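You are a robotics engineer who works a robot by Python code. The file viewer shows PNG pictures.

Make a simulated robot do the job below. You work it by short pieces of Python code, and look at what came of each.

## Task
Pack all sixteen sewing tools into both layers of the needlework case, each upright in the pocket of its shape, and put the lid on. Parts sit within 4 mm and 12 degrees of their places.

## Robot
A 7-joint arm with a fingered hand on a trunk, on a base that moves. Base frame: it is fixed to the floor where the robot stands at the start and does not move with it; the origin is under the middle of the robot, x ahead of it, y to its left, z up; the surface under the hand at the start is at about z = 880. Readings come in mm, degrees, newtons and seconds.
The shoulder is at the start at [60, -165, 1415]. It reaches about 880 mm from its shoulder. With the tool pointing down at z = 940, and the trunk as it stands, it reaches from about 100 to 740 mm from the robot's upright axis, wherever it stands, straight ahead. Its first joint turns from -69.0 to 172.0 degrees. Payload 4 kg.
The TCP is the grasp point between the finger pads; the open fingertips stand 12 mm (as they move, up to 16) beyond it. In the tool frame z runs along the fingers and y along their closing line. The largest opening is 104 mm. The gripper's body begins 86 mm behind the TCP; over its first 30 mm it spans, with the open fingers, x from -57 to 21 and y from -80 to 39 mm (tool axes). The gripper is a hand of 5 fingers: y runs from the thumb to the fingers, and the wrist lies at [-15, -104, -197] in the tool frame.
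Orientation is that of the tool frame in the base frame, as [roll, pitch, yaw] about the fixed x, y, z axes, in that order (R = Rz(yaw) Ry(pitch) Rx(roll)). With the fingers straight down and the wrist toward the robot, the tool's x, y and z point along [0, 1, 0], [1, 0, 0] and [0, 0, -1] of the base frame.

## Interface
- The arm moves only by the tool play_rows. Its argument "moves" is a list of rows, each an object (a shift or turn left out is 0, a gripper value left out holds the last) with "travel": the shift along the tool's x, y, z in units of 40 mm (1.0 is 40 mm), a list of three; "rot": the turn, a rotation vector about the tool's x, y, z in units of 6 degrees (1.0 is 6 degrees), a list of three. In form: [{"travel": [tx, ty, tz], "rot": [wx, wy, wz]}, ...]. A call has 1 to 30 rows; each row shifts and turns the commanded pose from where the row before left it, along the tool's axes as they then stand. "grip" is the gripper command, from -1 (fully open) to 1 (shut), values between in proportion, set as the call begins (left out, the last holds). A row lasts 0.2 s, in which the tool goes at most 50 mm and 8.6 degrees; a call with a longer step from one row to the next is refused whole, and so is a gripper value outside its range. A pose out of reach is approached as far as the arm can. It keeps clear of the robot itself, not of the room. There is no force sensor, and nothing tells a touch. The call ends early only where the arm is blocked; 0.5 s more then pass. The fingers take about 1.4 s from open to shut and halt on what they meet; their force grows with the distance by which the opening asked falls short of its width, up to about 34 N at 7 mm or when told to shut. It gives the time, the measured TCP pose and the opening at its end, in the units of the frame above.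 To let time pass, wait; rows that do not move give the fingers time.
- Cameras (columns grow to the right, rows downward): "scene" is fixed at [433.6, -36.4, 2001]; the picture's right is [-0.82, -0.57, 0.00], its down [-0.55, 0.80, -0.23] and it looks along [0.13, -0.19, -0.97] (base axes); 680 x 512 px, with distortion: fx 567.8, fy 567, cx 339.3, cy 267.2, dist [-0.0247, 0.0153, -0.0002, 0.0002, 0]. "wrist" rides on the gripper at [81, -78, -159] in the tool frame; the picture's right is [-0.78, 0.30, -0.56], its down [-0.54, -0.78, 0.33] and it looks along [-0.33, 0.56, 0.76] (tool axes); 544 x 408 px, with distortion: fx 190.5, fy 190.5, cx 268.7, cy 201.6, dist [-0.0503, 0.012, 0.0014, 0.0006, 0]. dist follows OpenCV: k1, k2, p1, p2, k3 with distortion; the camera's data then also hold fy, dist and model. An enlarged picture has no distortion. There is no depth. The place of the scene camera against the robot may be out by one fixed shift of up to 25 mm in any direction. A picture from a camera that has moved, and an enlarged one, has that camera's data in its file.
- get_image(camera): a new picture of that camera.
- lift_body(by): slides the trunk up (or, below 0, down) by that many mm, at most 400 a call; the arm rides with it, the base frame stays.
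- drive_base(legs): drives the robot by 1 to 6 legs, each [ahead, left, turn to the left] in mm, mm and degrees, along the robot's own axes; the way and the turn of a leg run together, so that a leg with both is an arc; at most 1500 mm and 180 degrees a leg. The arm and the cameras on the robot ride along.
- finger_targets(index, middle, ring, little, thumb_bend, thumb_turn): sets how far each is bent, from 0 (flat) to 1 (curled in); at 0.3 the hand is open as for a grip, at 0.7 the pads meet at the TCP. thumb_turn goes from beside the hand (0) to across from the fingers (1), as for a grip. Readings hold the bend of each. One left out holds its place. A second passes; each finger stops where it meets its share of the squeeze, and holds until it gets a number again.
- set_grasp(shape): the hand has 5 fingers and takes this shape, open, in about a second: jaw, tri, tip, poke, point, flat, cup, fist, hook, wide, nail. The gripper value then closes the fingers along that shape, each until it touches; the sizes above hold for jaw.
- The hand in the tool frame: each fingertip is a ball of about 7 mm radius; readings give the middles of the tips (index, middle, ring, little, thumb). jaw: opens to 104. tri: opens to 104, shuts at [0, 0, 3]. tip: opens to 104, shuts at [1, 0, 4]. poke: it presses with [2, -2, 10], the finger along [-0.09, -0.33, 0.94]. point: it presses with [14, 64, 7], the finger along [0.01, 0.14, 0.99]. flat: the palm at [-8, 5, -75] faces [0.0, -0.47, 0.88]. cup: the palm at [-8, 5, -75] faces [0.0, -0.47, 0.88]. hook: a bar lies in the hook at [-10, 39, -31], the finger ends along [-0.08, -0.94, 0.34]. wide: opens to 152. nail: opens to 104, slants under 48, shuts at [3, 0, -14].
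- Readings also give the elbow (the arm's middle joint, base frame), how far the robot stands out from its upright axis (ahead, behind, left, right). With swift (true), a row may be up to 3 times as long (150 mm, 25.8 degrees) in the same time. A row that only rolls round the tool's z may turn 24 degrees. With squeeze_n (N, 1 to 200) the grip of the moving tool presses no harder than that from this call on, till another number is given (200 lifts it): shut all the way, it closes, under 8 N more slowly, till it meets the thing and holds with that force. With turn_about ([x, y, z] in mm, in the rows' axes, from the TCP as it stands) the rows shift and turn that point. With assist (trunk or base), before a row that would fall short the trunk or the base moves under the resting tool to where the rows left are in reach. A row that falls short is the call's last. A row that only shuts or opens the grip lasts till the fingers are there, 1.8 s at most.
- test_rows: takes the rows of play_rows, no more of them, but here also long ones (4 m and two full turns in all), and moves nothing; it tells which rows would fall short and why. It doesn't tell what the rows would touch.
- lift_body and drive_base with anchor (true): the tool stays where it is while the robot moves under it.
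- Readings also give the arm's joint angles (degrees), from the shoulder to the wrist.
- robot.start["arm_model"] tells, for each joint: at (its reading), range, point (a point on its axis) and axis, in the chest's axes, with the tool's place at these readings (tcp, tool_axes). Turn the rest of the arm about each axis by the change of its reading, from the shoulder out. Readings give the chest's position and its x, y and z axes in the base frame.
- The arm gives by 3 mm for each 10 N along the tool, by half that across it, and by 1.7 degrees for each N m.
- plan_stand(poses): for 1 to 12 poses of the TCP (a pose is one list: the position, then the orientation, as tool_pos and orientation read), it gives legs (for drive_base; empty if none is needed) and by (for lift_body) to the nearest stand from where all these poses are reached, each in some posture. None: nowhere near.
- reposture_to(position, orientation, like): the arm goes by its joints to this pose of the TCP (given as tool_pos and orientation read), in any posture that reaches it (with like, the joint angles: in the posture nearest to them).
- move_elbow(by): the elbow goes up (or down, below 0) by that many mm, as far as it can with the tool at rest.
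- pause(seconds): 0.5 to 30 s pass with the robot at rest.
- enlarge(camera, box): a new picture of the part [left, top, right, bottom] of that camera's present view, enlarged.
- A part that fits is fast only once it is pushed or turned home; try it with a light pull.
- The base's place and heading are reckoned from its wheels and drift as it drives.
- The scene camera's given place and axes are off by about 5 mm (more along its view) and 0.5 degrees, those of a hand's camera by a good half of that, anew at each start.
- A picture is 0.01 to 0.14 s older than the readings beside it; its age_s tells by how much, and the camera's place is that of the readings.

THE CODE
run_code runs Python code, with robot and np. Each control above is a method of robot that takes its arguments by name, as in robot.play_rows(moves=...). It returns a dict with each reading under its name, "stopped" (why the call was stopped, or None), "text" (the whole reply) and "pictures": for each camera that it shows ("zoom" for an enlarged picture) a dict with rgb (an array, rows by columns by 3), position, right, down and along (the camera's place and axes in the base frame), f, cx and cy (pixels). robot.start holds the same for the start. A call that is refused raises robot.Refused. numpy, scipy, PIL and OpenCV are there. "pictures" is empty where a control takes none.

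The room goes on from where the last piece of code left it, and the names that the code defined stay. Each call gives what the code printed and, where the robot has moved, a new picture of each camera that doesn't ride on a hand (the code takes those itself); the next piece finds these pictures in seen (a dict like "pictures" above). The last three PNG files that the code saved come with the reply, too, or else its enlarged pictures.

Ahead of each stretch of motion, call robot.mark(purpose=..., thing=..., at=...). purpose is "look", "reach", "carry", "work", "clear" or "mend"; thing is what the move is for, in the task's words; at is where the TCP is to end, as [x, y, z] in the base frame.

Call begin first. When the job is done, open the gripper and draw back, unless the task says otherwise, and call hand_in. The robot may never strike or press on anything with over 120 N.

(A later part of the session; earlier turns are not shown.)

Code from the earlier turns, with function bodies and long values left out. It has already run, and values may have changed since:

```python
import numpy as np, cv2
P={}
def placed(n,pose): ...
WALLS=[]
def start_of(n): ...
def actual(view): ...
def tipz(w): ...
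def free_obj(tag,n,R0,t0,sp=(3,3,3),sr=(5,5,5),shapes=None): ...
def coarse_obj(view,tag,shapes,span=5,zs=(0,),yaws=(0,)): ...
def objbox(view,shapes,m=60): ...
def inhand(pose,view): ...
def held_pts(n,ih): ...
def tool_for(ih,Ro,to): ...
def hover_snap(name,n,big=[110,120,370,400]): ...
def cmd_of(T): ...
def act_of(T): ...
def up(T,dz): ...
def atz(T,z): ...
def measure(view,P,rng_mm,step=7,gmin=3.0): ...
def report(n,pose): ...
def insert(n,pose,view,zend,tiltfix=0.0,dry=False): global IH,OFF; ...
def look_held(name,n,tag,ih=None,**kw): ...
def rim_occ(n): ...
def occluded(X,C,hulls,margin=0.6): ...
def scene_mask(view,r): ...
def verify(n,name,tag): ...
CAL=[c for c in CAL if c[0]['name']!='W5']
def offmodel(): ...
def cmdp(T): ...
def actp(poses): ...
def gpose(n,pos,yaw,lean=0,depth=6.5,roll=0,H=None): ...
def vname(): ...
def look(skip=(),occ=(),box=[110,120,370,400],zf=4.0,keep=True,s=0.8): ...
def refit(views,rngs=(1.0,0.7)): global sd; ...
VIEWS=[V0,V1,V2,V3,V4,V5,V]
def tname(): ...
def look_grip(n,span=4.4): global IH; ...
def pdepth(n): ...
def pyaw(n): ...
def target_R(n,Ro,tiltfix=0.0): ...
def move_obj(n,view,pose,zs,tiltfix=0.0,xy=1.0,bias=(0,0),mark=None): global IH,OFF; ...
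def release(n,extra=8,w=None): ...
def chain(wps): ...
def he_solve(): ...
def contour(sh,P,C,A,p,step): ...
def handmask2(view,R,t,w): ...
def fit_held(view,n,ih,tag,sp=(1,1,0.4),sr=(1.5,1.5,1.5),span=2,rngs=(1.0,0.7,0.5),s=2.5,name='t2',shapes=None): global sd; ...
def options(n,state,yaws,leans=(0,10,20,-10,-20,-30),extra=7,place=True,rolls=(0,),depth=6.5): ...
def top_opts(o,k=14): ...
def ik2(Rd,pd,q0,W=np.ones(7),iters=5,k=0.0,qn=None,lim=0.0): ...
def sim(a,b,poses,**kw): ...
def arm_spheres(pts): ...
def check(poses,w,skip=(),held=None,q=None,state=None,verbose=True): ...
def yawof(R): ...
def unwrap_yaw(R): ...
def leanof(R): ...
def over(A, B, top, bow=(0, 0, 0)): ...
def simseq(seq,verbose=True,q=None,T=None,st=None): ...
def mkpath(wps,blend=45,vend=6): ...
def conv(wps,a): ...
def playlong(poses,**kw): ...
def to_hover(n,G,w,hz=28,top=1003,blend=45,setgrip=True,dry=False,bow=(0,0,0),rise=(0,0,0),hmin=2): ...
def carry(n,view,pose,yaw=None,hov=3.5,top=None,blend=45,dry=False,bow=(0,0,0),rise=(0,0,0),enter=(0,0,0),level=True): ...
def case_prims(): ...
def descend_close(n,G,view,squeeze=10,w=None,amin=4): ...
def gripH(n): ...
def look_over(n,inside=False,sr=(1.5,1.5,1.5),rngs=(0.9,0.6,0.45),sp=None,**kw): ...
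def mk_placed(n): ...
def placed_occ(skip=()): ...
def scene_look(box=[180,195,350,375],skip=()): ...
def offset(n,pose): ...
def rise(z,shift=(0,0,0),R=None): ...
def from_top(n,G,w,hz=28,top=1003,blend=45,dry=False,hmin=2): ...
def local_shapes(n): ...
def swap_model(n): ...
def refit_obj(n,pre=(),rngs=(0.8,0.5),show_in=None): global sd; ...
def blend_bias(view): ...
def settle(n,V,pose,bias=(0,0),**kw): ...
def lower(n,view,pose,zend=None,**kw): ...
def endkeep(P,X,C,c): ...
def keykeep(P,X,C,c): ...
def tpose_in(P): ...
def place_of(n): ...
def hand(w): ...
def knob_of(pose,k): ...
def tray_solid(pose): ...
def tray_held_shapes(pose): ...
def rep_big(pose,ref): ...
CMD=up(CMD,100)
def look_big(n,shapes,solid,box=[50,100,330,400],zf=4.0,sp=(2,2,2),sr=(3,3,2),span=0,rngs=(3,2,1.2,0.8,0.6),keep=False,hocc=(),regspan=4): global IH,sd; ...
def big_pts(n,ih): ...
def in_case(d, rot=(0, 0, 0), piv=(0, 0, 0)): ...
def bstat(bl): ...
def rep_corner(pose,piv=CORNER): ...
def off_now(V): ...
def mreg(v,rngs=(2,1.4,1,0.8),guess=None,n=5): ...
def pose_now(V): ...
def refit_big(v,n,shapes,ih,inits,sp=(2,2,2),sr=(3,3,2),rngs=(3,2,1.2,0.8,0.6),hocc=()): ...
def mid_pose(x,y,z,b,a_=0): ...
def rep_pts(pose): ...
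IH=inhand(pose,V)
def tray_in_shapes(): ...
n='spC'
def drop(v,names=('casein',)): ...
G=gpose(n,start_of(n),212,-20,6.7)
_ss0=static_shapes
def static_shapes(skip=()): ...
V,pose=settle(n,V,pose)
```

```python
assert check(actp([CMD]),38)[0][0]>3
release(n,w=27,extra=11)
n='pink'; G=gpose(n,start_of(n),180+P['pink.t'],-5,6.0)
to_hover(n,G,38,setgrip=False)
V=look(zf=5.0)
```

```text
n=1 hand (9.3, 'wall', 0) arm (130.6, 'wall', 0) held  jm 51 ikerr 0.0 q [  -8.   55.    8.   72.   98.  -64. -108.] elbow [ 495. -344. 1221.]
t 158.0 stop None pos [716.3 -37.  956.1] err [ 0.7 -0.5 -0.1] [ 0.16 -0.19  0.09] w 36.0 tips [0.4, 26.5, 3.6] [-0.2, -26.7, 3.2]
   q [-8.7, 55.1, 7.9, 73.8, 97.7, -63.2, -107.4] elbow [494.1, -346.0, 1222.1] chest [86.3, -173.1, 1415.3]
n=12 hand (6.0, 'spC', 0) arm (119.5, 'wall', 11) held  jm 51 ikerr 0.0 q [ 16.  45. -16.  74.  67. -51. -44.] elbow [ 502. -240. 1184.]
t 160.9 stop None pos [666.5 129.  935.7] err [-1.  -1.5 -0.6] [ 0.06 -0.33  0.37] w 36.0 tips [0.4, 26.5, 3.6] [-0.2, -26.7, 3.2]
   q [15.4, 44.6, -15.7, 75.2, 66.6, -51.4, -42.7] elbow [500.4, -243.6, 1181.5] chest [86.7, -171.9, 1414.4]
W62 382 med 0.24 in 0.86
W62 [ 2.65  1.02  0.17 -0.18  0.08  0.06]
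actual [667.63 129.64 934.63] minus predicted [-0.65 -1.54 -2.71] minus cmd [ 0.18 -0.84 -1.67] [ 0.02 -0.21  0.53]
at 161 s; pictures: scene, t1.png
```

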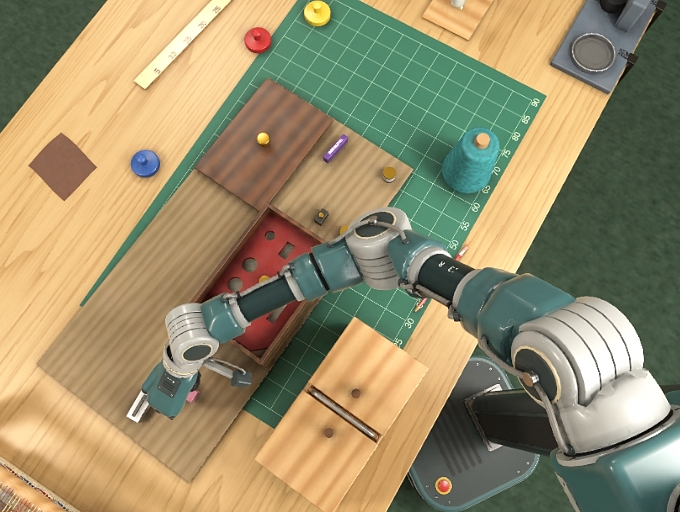

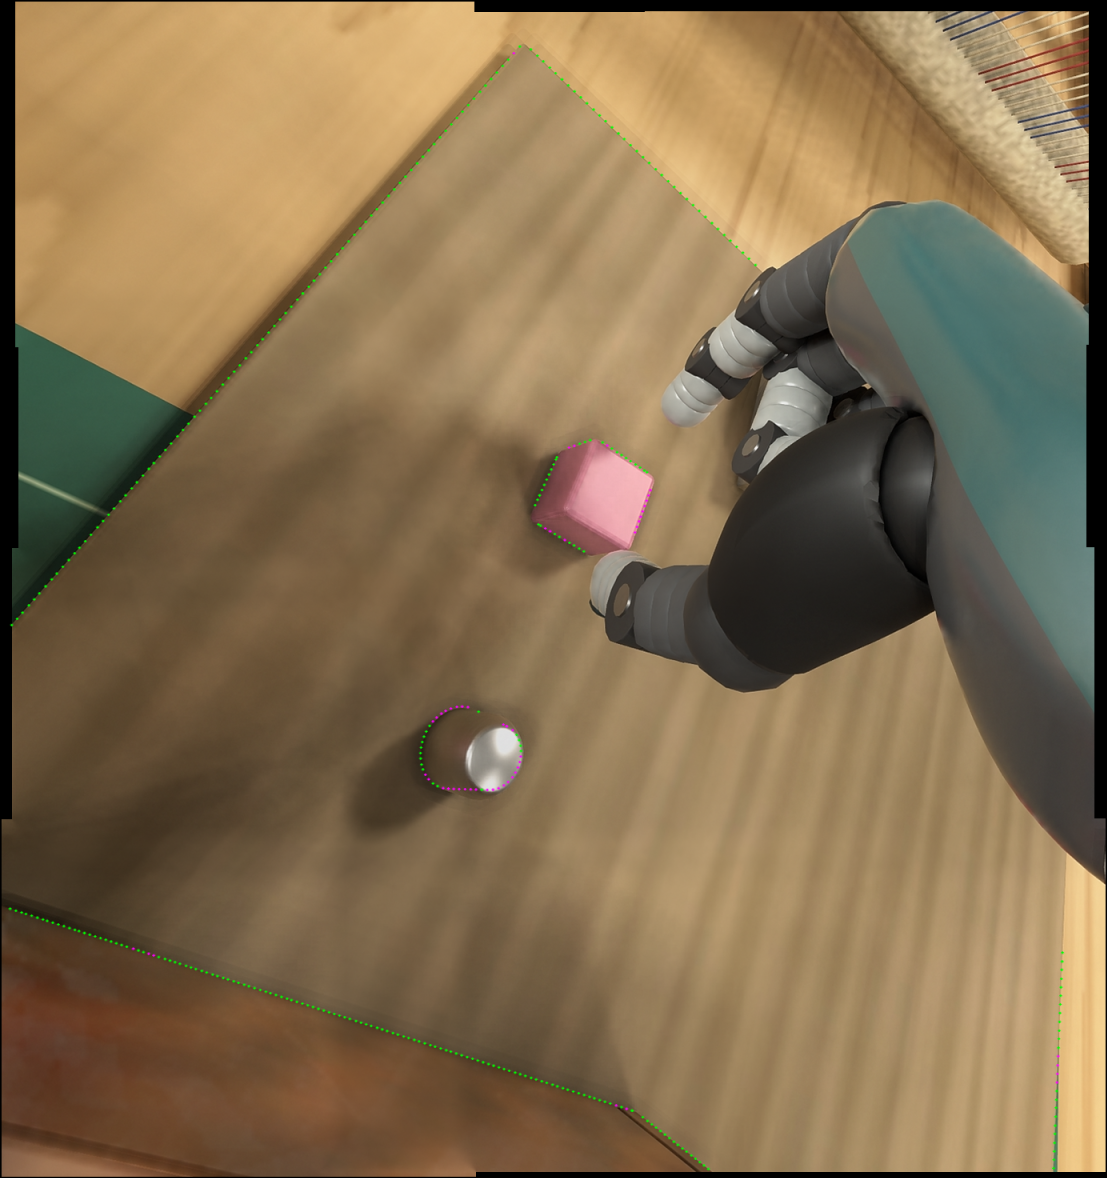

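```python
k0=[i for i,(v,c) in enumerate(CAL) if v['name']=='W56'][0]; new=CAL[k0:]; CALall=list(CAL); CAL[:]=CAL[:k0]
ds=np.array([actual(v)[1]-actp([c])[0][1] for v,c in new]); print(ds.round(1)); sh=ds.mean(0); print(sh)
CAL[:]=CAL[:k0]+[(v,(c[0],c[1]+sh)) for v,c in new]; CMD=(CMD[0],CMD[1]+sh)
VIEWS.append(V); refit_obj('pink'); refit_obj('thimble')
G=gpose(n,start_of(n),180+P['pink.t'],-5,6.0)
descend_close(n,G,V)
V,pose=look_grip(n)
```

```text
[[-0.7 -1.9 -1.5]
 [ 0.7 -0.6 -3. ]
 [ 0.8 -1.2 -1.9]
 [-0.9 -1.6 -0.7]
 [-0.  -1.6 -1.1]
 [-0.4 -1.6 -3.1]]
[-0.10526055 -1.41767142 -1.89266289]
pink.x=666.9±0.0 | pink.y=132.0±0.0 | pink.W=24.1±0.1 | pink.H=21.0±0.1 | pink.t=3.6±0.1 | pink.L=24.1±0.1 | pink.r=2.4±0.1
thimble.x=667.7±0.0 | thimble.y=61.8±0.0 | thimble.W=18.1±0.1 | thimble.H=21.6±0.2 | thimble.r=0.0±0.2 | thimble.W1=13.1±0.1
n=3 hand (7.6, 'board', 2) arm (91.8, 'wall', 2) held  jm 64 ikerr 0.0 q [ 16.  42. -16.  70.  68. -49. -47.] elbow [ 494. -231. 1174.]
t 162.0 stop None pos [666.  130.5 911.1] err [-2.  -0.1  2. ] [-0.09 -0.02  0.37] w 36.0 tips [0.4, 26.5, 3.6] [-0.2, -26.7, 3.2]
   q [15.9, 42.4, -16.3, 71.0, 66.8, -49.3, -45.7] elbow [494.2, -237.7, 1175.6] chest [86.6, -172.0, 1414.4]
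t 163.5 stop None pos [667.3 130.9 910.8] err [-0.7  0.3  1.7] [-0.08 -0.12  0.17] w 18.1 tips [-0.1, 14.9, 3.7] [-0.1, -18.7, 3.3]
   q [16.0, 42.3, -16.4, 70.8, 66.7, -49.2, -45.6] elbow [493.8, -232.9, 1174.3] chest [86.7, -171.9, 1414.4]
W63 306 med 0.12 in 0.88
W63 [ 2.76  0.36 -1.15 -0.03 -0.01 -0.04]
actual [668.49 131.17 910.09] minus predicted [ 0.03 -0.03  0.39] minus cmd [0.5  0.59 1.  ] [-0.05 -0.15  0.35]
coarse [ 6.35  0.   -0.8   0.    0.  ]
W63 89 med 0.2 in 0.9
c59.x=-0.1±0.2 | c59.y=-1.0±0.2 | c59.z=0.2±0.4 | c59.a=-0.3±1.5 | c59.b=-0.5±1.0 | c59.c=1.1±0.9
in hand: bottom [ 3.7 -0.1 24.5] centre at pad height [ 2.5 -0.1  9.5] tilt [-0.3 -0.5] dz 0.2
at 164 s; pictures: scene, t3.png, t1.png, t2.png
```

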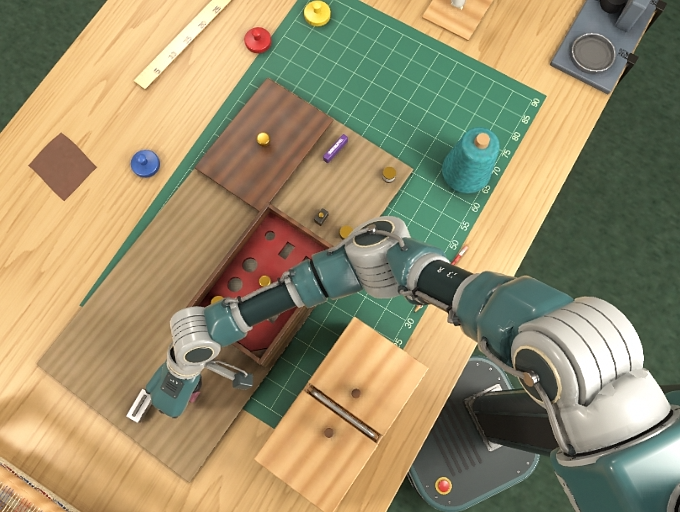

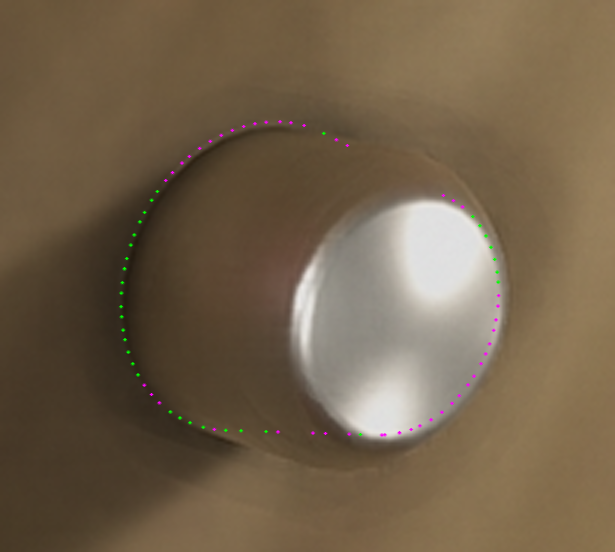

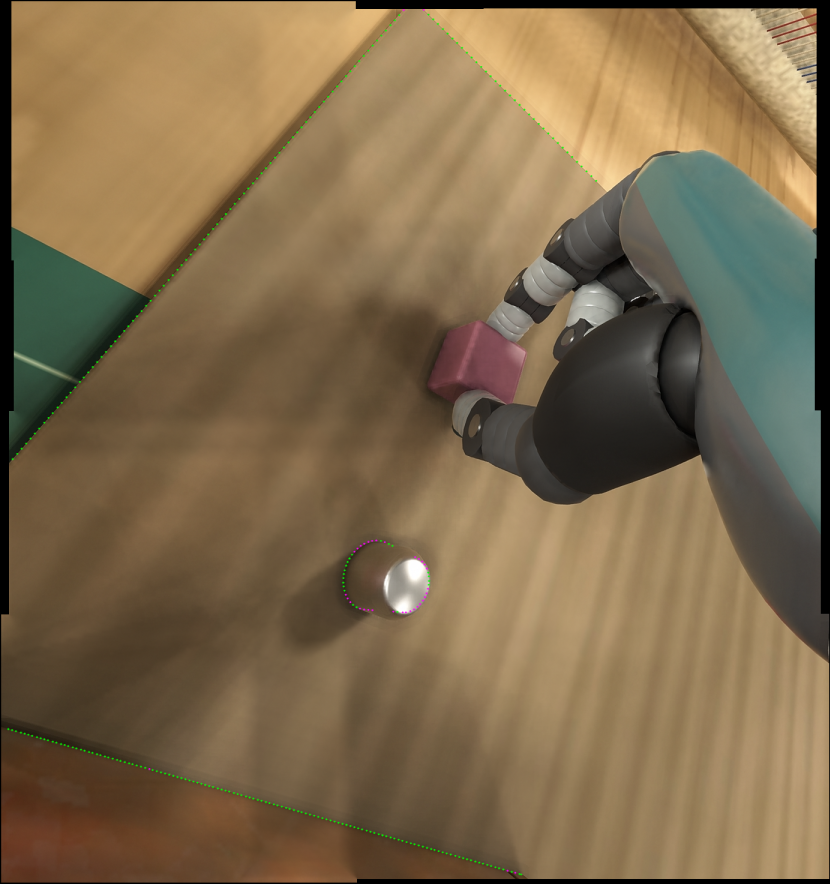

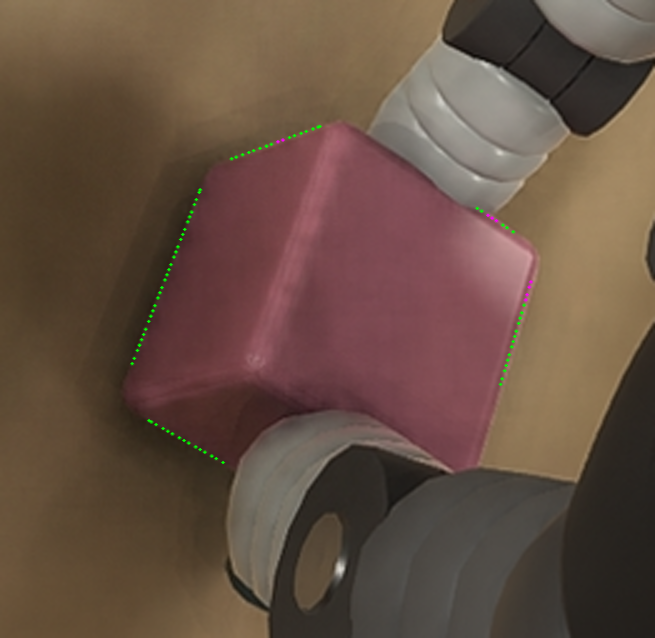

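```python
carry(n,V,pose)
V,pose=look_over(n)
```

```text
n=14 hand (15.2, 'wall', 13) arm (106.4, 'wall', 0) held (21.7, 'bottle', 13) jm 11 ikerr 0.0 q [-51.  41.  41. 100.  90. -54. -68.] elbow [ 369. -473. 1247.]
t 167.4 stop None pos [ 629.7 -193.2  967.2] err [0.6 1.1 1.3] [ 0.21 -0.08  0.25] w 17.6 tips [-0.1, 14.9, 3.7] [-0.1, -18.7, 3.3]
   q [-47.9, 39.4, 42.0, 100.1, 86.9, -56.7, -66.5] elbow [360.0, -467.9, 1234.2] chest [85.0, -174.5, 1414.1]
W64 956 med 0.23 in 0.88
W64 [ 1.44 -0.75 -0.94 -0.04  0.02 -0.08]
actual [ 629.25 -193.8   966.46] minus predicted [ 0.48  0.08 -0.88] minus cmd [0.15 0.49 0.56] [ 0.1  -0.15  0.32]
coarse [ 6.83 -0.4  -0.    0.    0.  ]
W64 87 med 0.27 in 0.97
c60.x=-0.4±0.2 | c60.y=-0.3±0.2 | c60.z=0.5±0.3 | c60.a=0.2±1.1 | c60.b=0.9±1.0 | c60.c=-0.7±0.7
pink bottom - pocket floor [-0.09 -0.21 13.05] tilt [-0.2  0.5] yaw -0.8
at 167 s; pictures: scene, t1.png, t2.png
```

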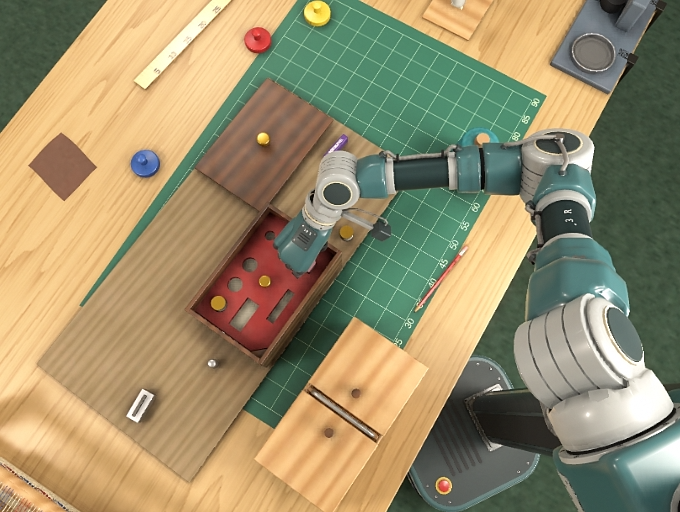

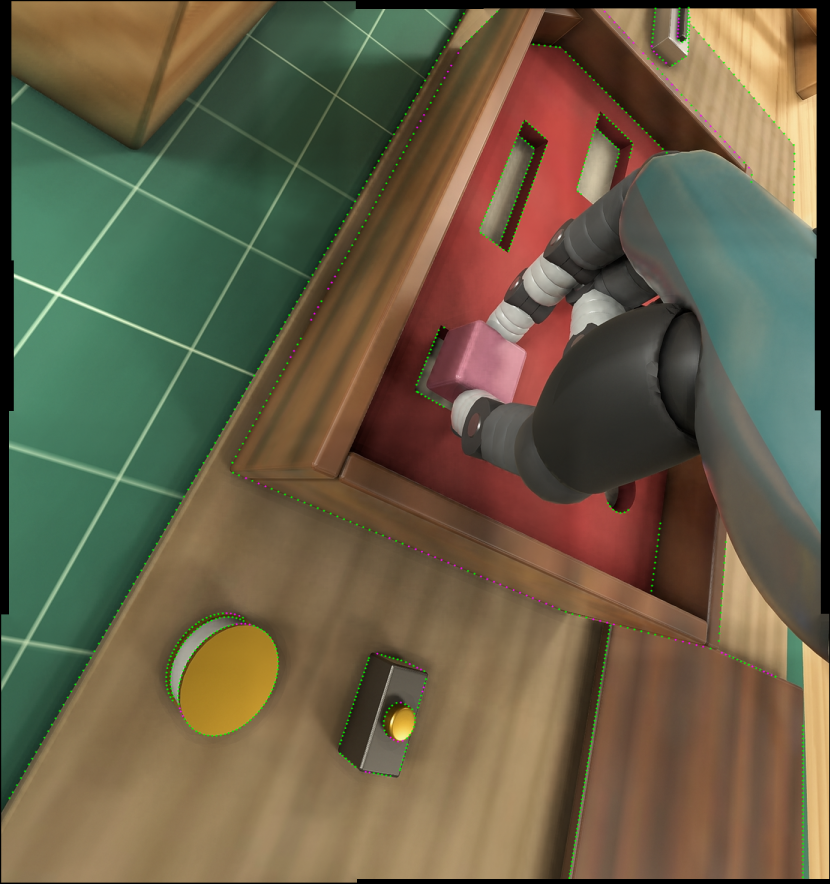

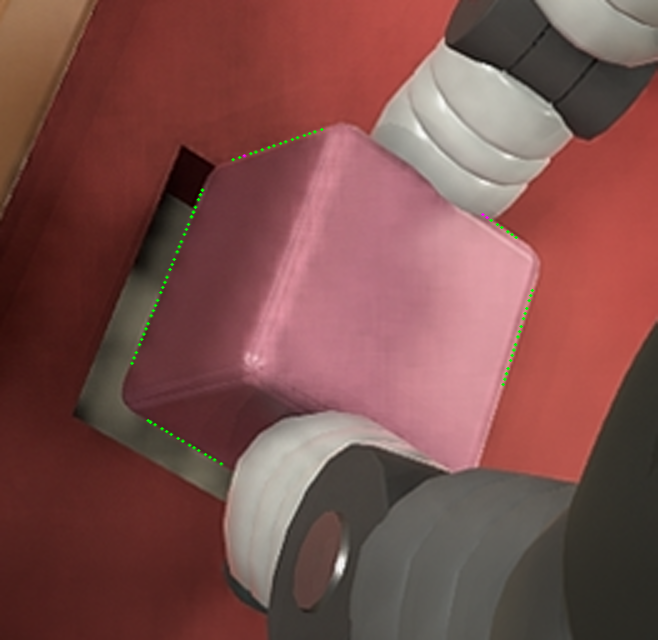

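```python
lower(n,V,pose,bias=blend_bias(V))
V,pose=look_over(n,inside=True,sr=(4,4,2))
```

```text
zs [12.3 10.9  9.2  6.9  4.6  2.3]
n=6 hand (11.6, 'wall', 5) arm (143.9, 'wall', 5) held  jm 19 ikerr 0.0 q [-46.  39.  41.  97.  87. -57. -69.] elbow [ 363. -463. 1226.]
t 169.0 stop None pos [ 630.7 -194.8  956.2] err [ 1.3 -0.8  1.1] [0.21 0.12 0.13] w 17.6 tips [-0.1, 14.9, 3.7] [-0.1, -18.7, 3.3]
   q [-46.7, 39.2, 40.5, 98.3, 87.1, -56.4, -68.3] elbow [363.4, -465.2, 1227.0] chest [85.0, -174.5, 1414.1]
W65 938 med 0.23 in 0.86
W65 [ 0.33 -1.05 -1.85 -0.1  -0.13  0.04]
actual [ 629.98 -193.21  955.38] minus predicted [ 0.72  0.36 -0.9 ] minus cmd [0.59 0.81 0.23] [ 0.12 -0.08  0.2 ]
coarse [ 8.  -0.8 -0.8  0.   0. ]
W65 39 med 0.06 in 0.95
c61.x=-0.0±0.5 | c61.y=0.0±0.6 | c61.z=0.2±0.8 | c61.a=-0.1±2.3 | c61.b=-0.1±2.3 | c61.c=-0.6±1.1
pink bottom - pocket floor [0.6  0.38 2.14] tilt [-0.3  0.5] yaw -0.8
at 169 s; pictures: scene, t1.png, t2.png
```

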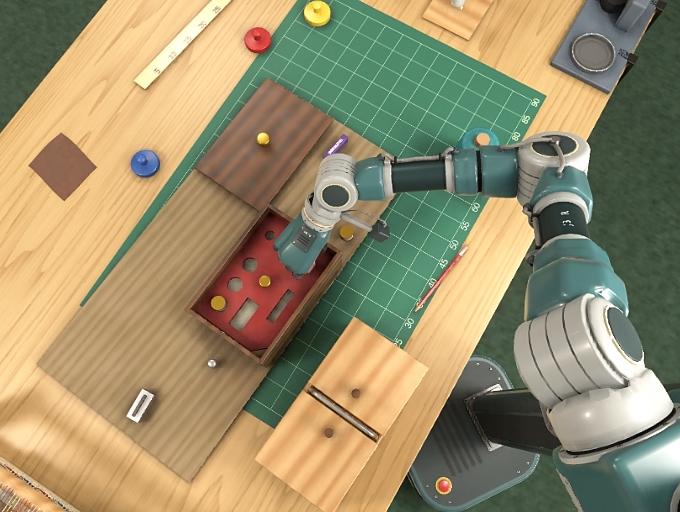

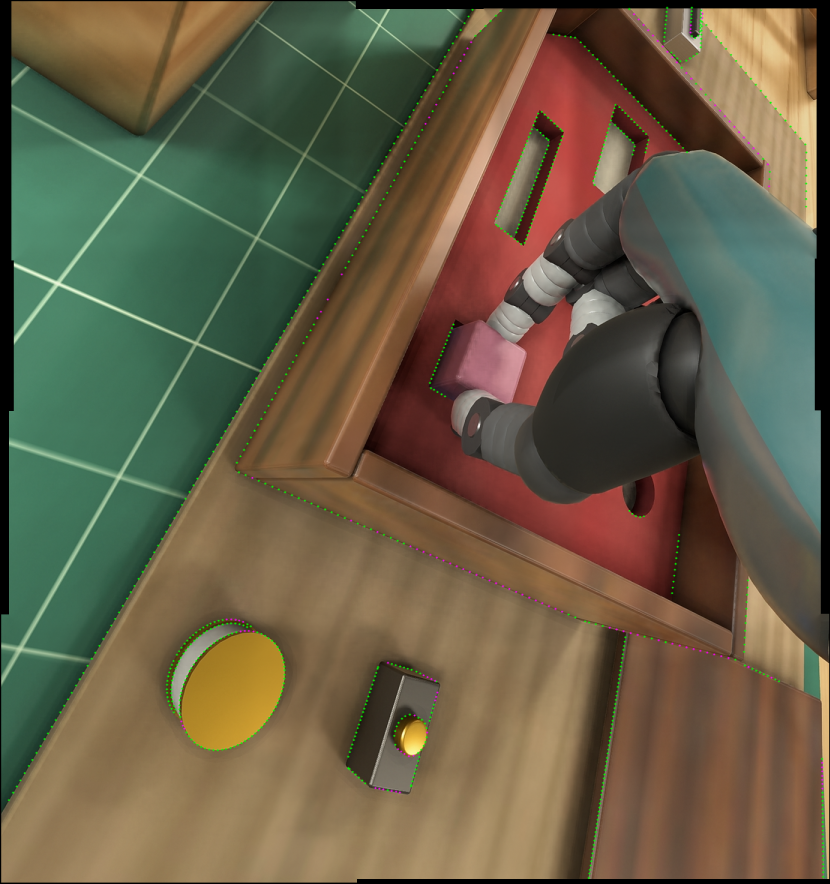

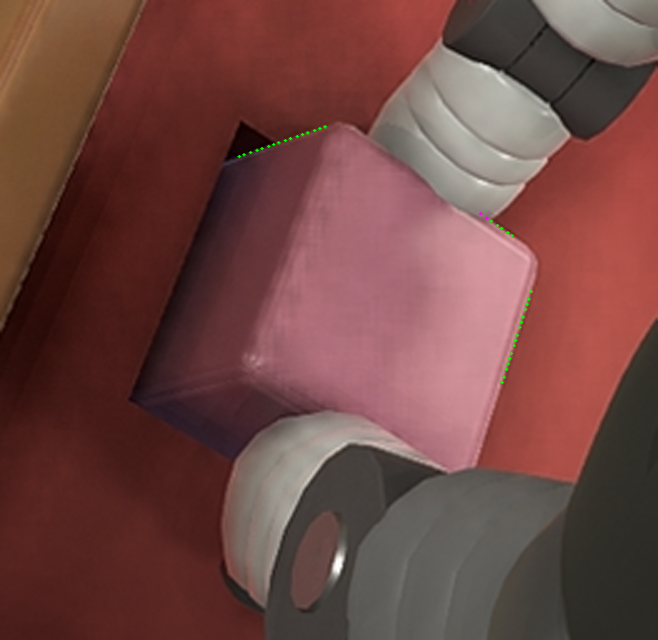

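```python
release(n,w=24,extra=8)
rise(1000)
n='bodkins'; G=gpose(n,start_of(n),180+P[n+'.t'],-12,6.0)
from_top(n,G,83,top=1000)
V=look(zf=5.0)
```

```text
t 170.5 stop None pos [ 628.9 -194.2  955.9] err [-0.5 -0.2  0.8] [0.11 0.12 0.12] w 30.4 tips [0.1, 22.8, 3.4] [0.2, -23.9, 2.7]
   q [-46.8, 39.3, 40.6, 98.3, 87.1, -56.4, -68.3] elbow [361.7, -465.3, 1228.1] chest [85.0, -174.5, 1414.1]
n=3 hand (3.4, 'pink', 0) arm (153.7, 'wall', 0) held  jm 16 ikerr 0.0 q [-50.  40.  47. 103.  88. -60. -65.] elbow [ 363. -474. 1243.]
t 171.6 stop None pos [ 628.1 -194.3 1000. ] err [-1.3 -0.3  1.1] [0.11 0.12 0.12] w 30.4 tips [0.1, 22.8, 3.4] [0.2, -23.9, 2.7]
   q [-50.6, 40.0, 46.7, 104.0, 87.9, -59.7, -63.6] elbow [362.0, -473.3, 1243.0] chest [84.9, -174.6, 1414.1]
n=11 hand (16.8, 'wall', 3) arm (117.8, 'cone', 10) held  jm 15 ikerr 0.0 q [ -38.   47.   58.   43.  100.  -75. -117.] elbow [ 415. -441. 1234.]
t 174.3 stop None pos [ 736.5 -438.9  938.5] err [ 0.1 -0.   1.8] [ 0.23 -0.12  0.2 ] w 82.6 tips [0.4, 48.9, 4.3] [-0.1, -50.4, 3.4]
   q [-38.9, 45.4, 60.0, 45.4, 98.4, -75.0, -115.7] elbow [407.9, -442.6, 1233.5] chest [86.1, -175.9, 1414.6]
W66 600 med 0.3 in 0.88
W66 [-1.55 -0.24 -1.38 -0.05  0.11 -0.08]
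actual [ 735.88 -440.51  937.84] minus predicted [-0.88 -1.19  0.98] minus cmd [-0.5  -1.64  1.15] [ 0.18 -0.23  0.35]
at 174 s; pictures: scene, t1.png
```

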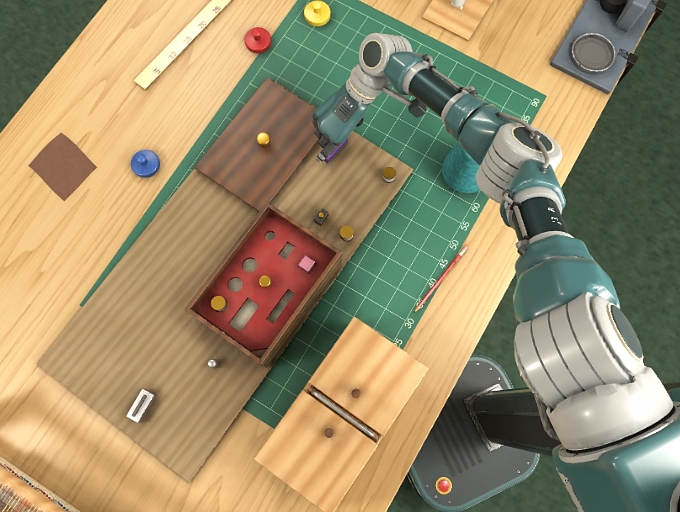

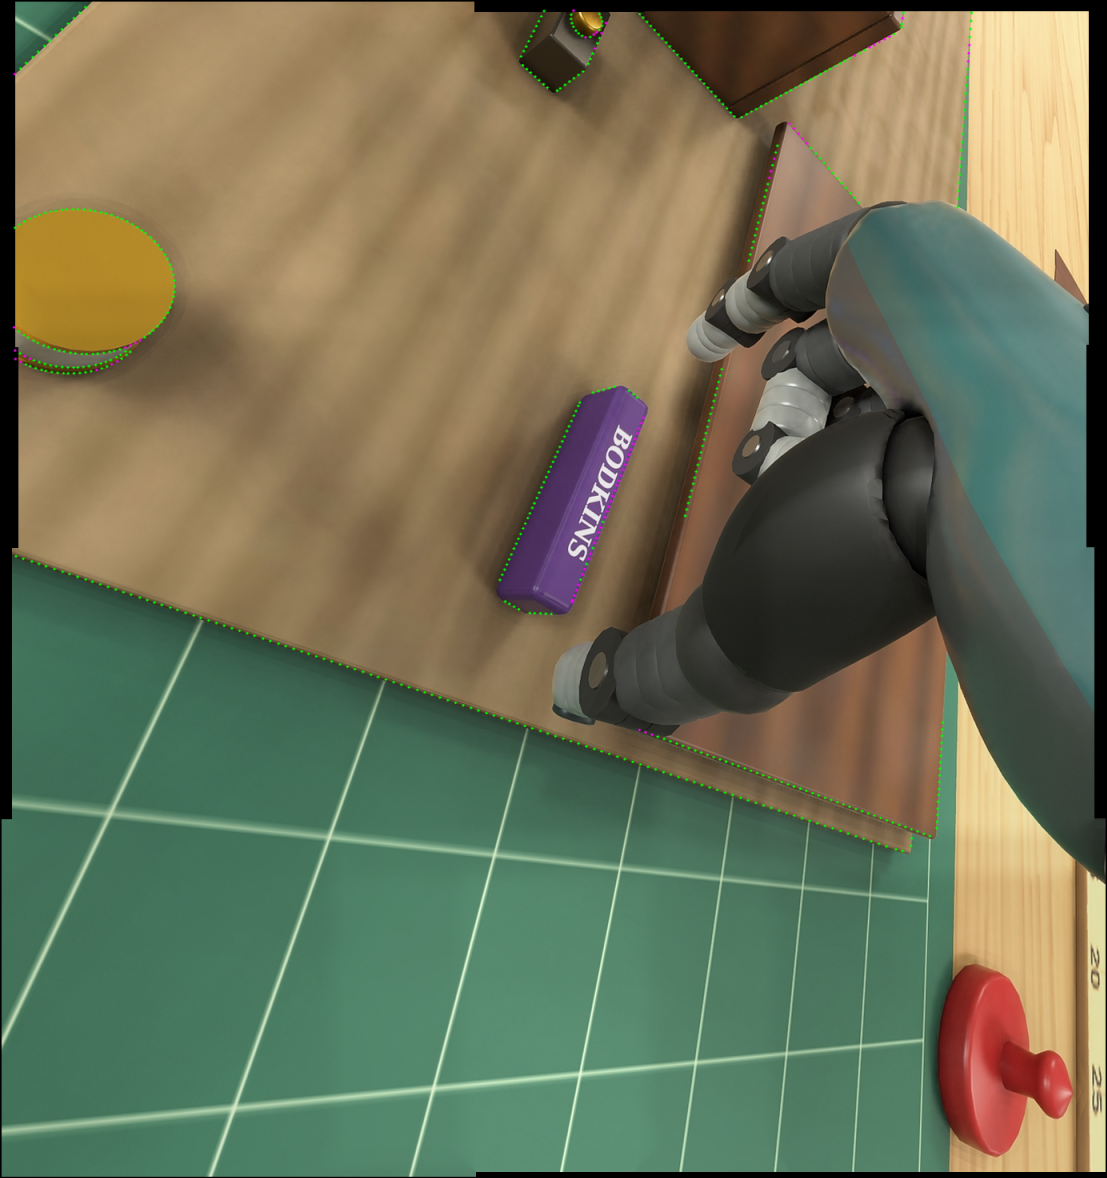

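```python
VIEWS.append(V); refit_obj('bodkins'); VB=V
G=gpose(n,start_of(n),180+P[n+'.t'],-12,6.3)
descend_close(n,G,V)
V,pose=look_grip(n)
```

```text
bodkins.x=736.7±0.0 | bodkins.y=-438.4±0.0 | bodkins.W=13.8±0.1 | bodkins.H=20.5±0.1 | bodkins.t=-4.3±0.0 | bodkins.L=68.1±0.1 | bodkins.r=3.3±0.1
n=3 hand (6.7, 'board', 2) arm (105.5, 'cone', 2) held  jm 30 ikerr 0.0 q [ -33.   47.   56.   36.   98.  -74. -122.] elbow [ 428. -426. 1224.]
t 176.1 stop None pos [ 738.4 -437.5  908.6] err [1.1 0.2 1.2] [ 0.28 -0.13  0.31] w 82.6 tips [0.4, 48.9, 4.3] [-0.1, -50.4, 3.4]
   q [-33.0, 46.8, 56.6, 37.0, 97.3, -74.2, -121.2] elbow [426.3, -423.9, 1222.6] chest [85.9, -175.9, 1414.6]
t 177.6 stop None pos [ 738.5 -437.4  908.4] err [1.2 0.3 1. ] [ 0.28 -0.13  0.31] w 63.8 tips [0.1, 35.2, 3.9] [0.6, -41.4, 3.0]
   q [-32.9, 46.8, 56.6, 36.9, 97.4, -74.2, -121.2] elbow [424.0, -425.8, 1225.1] chest [86.1, -175.8, 1414.6]
W67 456 med 0.37 in 0.9
W67 [-0.84 -0.64 -0.35 -0.1  -0.02 -0.02]
actual [ 737.53 -438.43  907.35] minus predicted [ 0.53  0.6  -0.96] minus cmd [ 0.26 -0.73 -0.03] [ 0.2  -0.24  0.43]
coarse [ 7.82  0.4  -0.8   0.    0.  ]
W67 205 med 0.1 in 0.99
c62.x=-0.2±0.4 | c62.y=-1.1±0.2 | c62.z=0.9±0.5 | c62.a=-0.0±0.7 | c62.b=4.4±0.8 | c62.c=-0.6±0.5
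in hand: bottom [ 6.2 -1.3 20.5] centre at pad height [ 2.1 -1.2  6.6] tilt [-0.   4.4] dz 0.9
at 178 s; pictures: scene, t3.png, t1.png, t2.png
```

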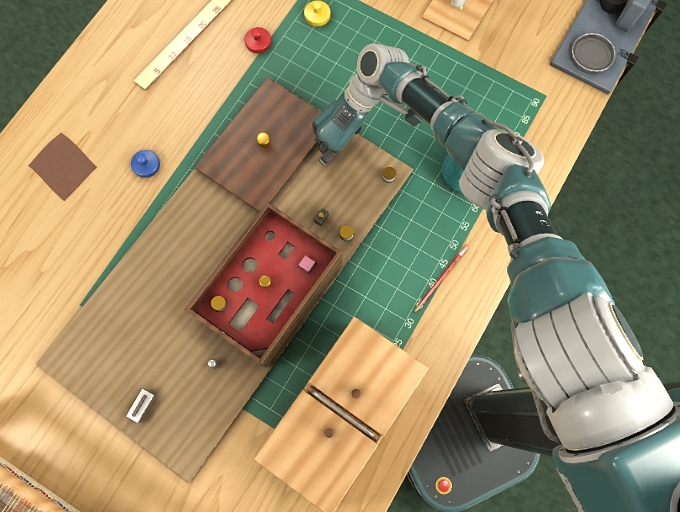

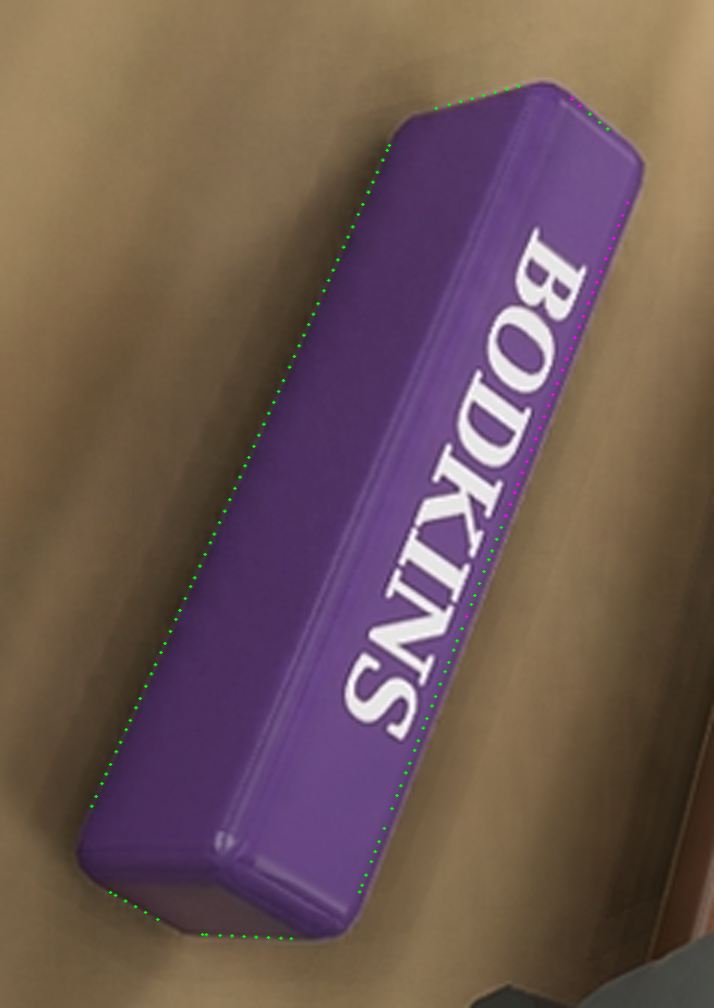

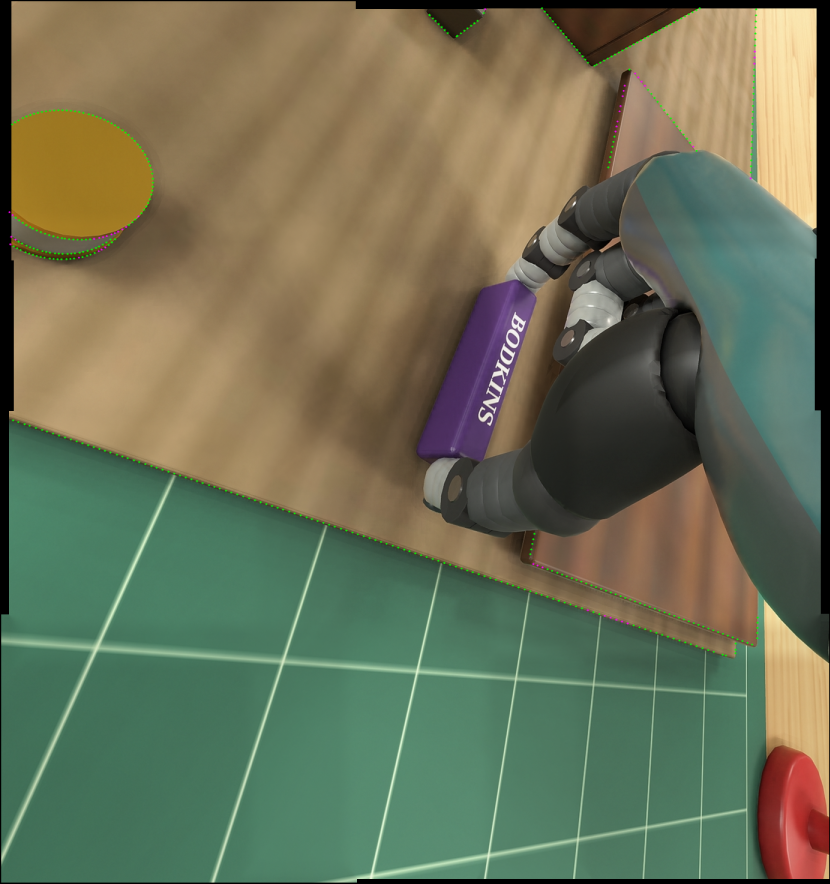

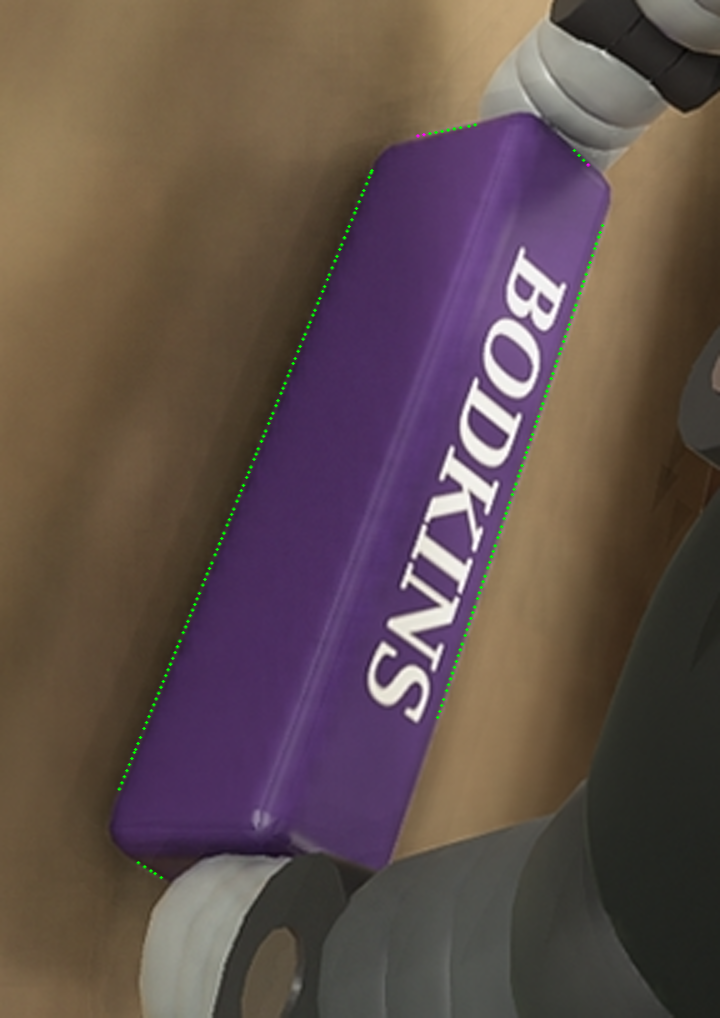

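```python
carry(n,V,pose)
V,pose=look_over(n,sr=(2,4,1.5),rngs=(1.4,0.9,0.6,0.45))
```

```text
n=15 hand (16.9, 'wall', 14) arm (110.2, 'cone', 0) held (23.7, 'wall', 7) jm 17 ikerr 0.0 q [-36.  34.  32. 109.  63. -52. -57.] elbow [ 355. -430. 1181.]
t 181.8 stop None pos [621.4 -99.4 962.9] err [-0.8 -0.   0.5] [ 0.35 -0.14  0.22] w 64.0 tips [0.1, 35.2, 3.9] [0.6, -41.4, 3.0]
   q [-37.8, 36.1, 30.4, 108.9, 64.0, -49.1, -55.2] elbow [359.9, -436.2, 1194.1] chest [84.0, -174.2, 1416.8]
W68 826 med 0.2 in 0.96
W68 [ 1.56  0.5  -1.32 -0.1   0.05  0.05]
actual [621.07 -99.25 962.1 ] minus predicted [-0.25 -0.5  -1.87] minus cmd [-1.13  0.15 -0.26] [ 0.23 -0.28  0.31]
coarse [ 7.8 -1.2 -1.6  0.   0. ]
W68 193 med 0.38 in 0.86
c63.x=-1.1±0.3 | c63.y=-2.0±0.2 | c63.z=-0.1±0.3 | c63.a=-0.3±0.5 | c63.b=-3.3±0.6 | c63.c=0.3±0.4
bodkins bottom - pocket floor [-0.73 -2.52 11.54] tilt [-0.2 -3.4] yaw 0.3
at 182 s; pictures: scene, t1.png, t2.png
```

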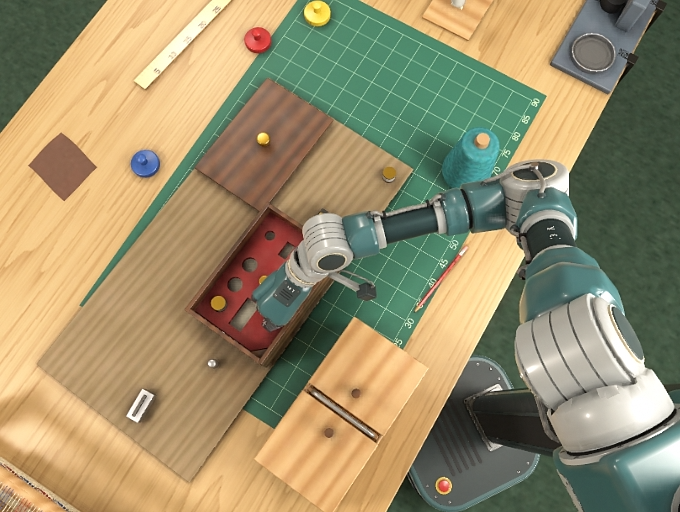

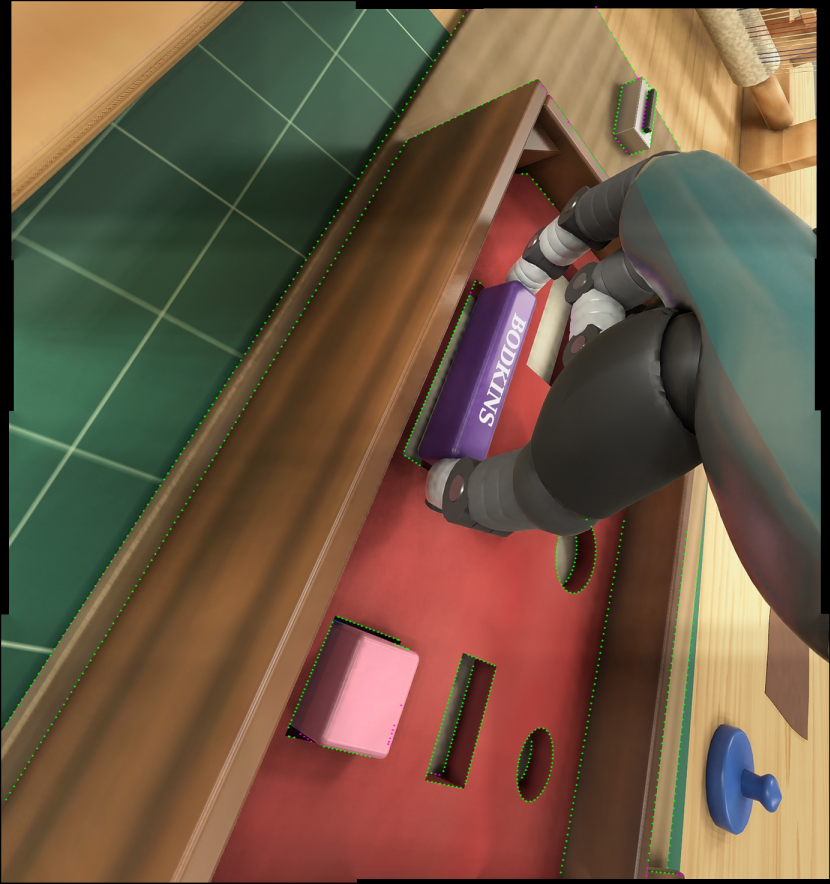

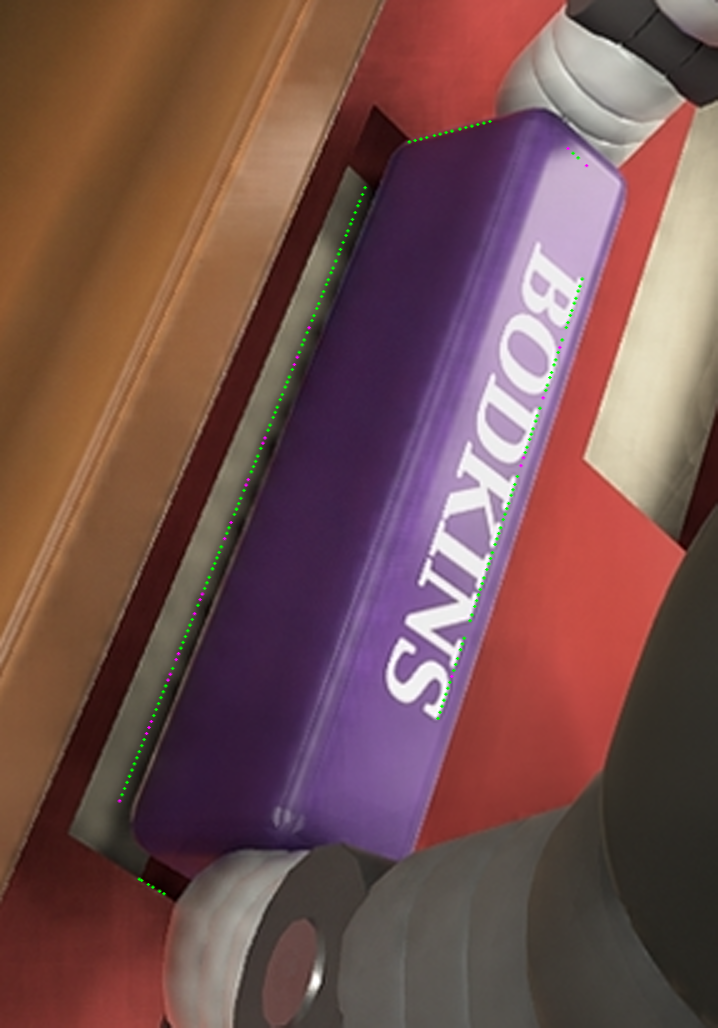

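```python
pose,shp=fit_held(V,n,IH,tname(),sp=(1.5,1.5,0.6),sr=(2,4,1.5),span=0,rngs=(1.0,0.7,0.5,0.4)); report(n,pose)
```

```text
W68 206 med 0.08 in 0.96
c64.x=0.6±0.4 | c64.y=-0.2±0.2 | c64.z=-0.0±0.4 | c64.a=-0.8±0.5 | c64.b=2.2±0.9 | c64.c=-0.2±0.5
bodkins bottom - pocket floor [-0.04 -0.77 11.61] tilt [-0.7  2.1] yaw -0.3
at 182 s; pictures: t2.png
```

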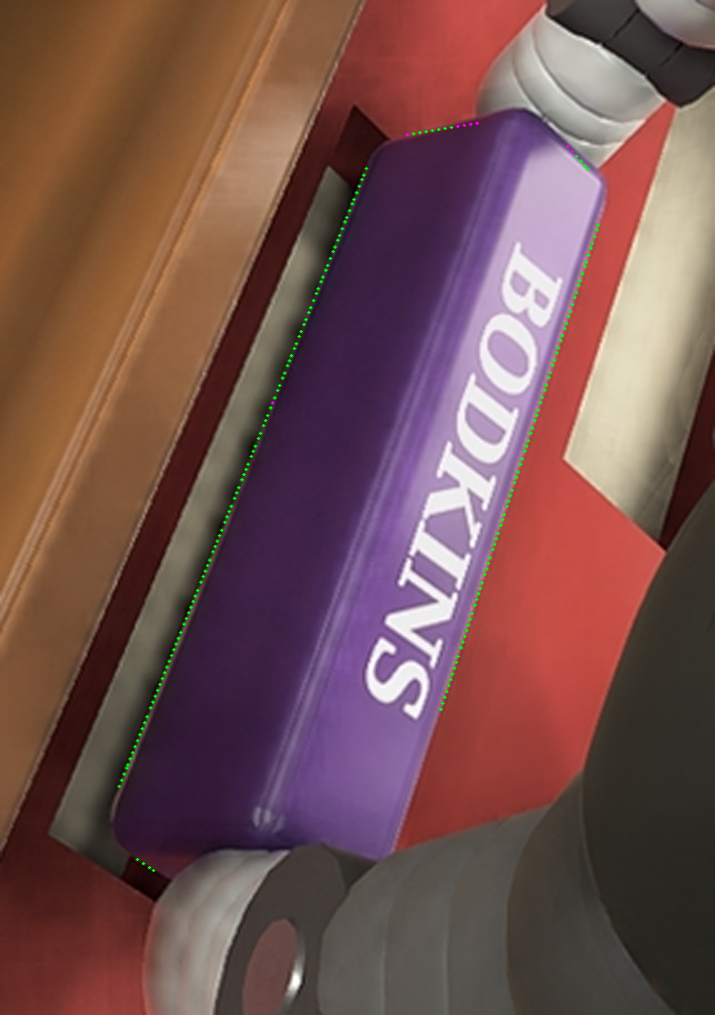

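```python
act=actual(V); low=(act[1]+act[0]@np.array([2.0,0.9,8.4]))[2]-8.0; zend=pdepth(n)-(low-pose(P)[1][2])+0.1; print(zend)
move_obj(n,V,pose,[11.5,11.0,9.3,7.2,zend],bias=blend_bias(V)+np.array([0,-0.15]),tiltfix=0.5)
def look_over(n,inside=False,sr=(1.5,1.5,1.5),rngs=(0.9,0.6,0.45),sp=None,span=0,**kw):
    Ra,ta=actp([CMD])[0]; v=look([n],occ=placed(n,lambda P,R=Ra@IH[0],t=Ra@IH[1]+ta:(R,t)),zf=5.0,s=0.6,keep=not inside); v['occ']=placed_occ()
    v['hocc']=(rim_occ(n) if inside else [])+WALLS+placed_occ()
    pose,shp=fit_held(v,n,IH,tname(),sp=sp or (1.5,1.5,0.4 if not inside else 1.0),sr=sr,span=span,rngs=rngs,**kw); report(n,pose)
    return v,pose
V,pose=look_over(n,inside=True,sr=(3,4,2))
```

```text
5.282596629148152
n=5 hand (12.4, 'wall', 4) arm (130.6, 'wall', 4) held  jm 28 ikerr 0.0 q [-38.  36.  30. 107.  64. -47. -58.] elbow [ 356. -434. 1191.]
t 183.0 stop None pos [621.1 -99.4 958.5] err [-0.6 -0.3  2.5] [ 0.03 -0.17  0.1 ] w 64.0 tips [0.1, 35.2, 3.9] [0.6, -41.4, 3.0]
   q [-37.8, 35.4, 29.9, 108.9, 62.8, -47.9, -55.7] elbow [355.0, -435.0, 1191.6] chest [83.3, -174.2, 1415.8]
W69 783 med 0.21 in 0.93
W69 [ 0.24 -0.02 -1.31  0.03 -0.14 -0.16]
actual [620.44 -98.94 959.06] minus predicted [-0.25 -0.23  2.12] minus cmd [-1.3   0.18  3.02] [ 0.09 -0.42  0.17]
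W69 198 med 0.25 in 0.82
c65.x=0.5±0.6 | c65.y=-0.0±0.3 | c65.z=0.1±0.6 | c65.a=0.3±0.7 | c65.b=2.3±1.4 | c65.c=0.9±0.7
bodkins bottom - pocket floor [-0.16 -0.36  8.63] tilt [-0.2  3.2] yaw 0.6
at 183 s; pictures: scene, t1.png, t2.png
```

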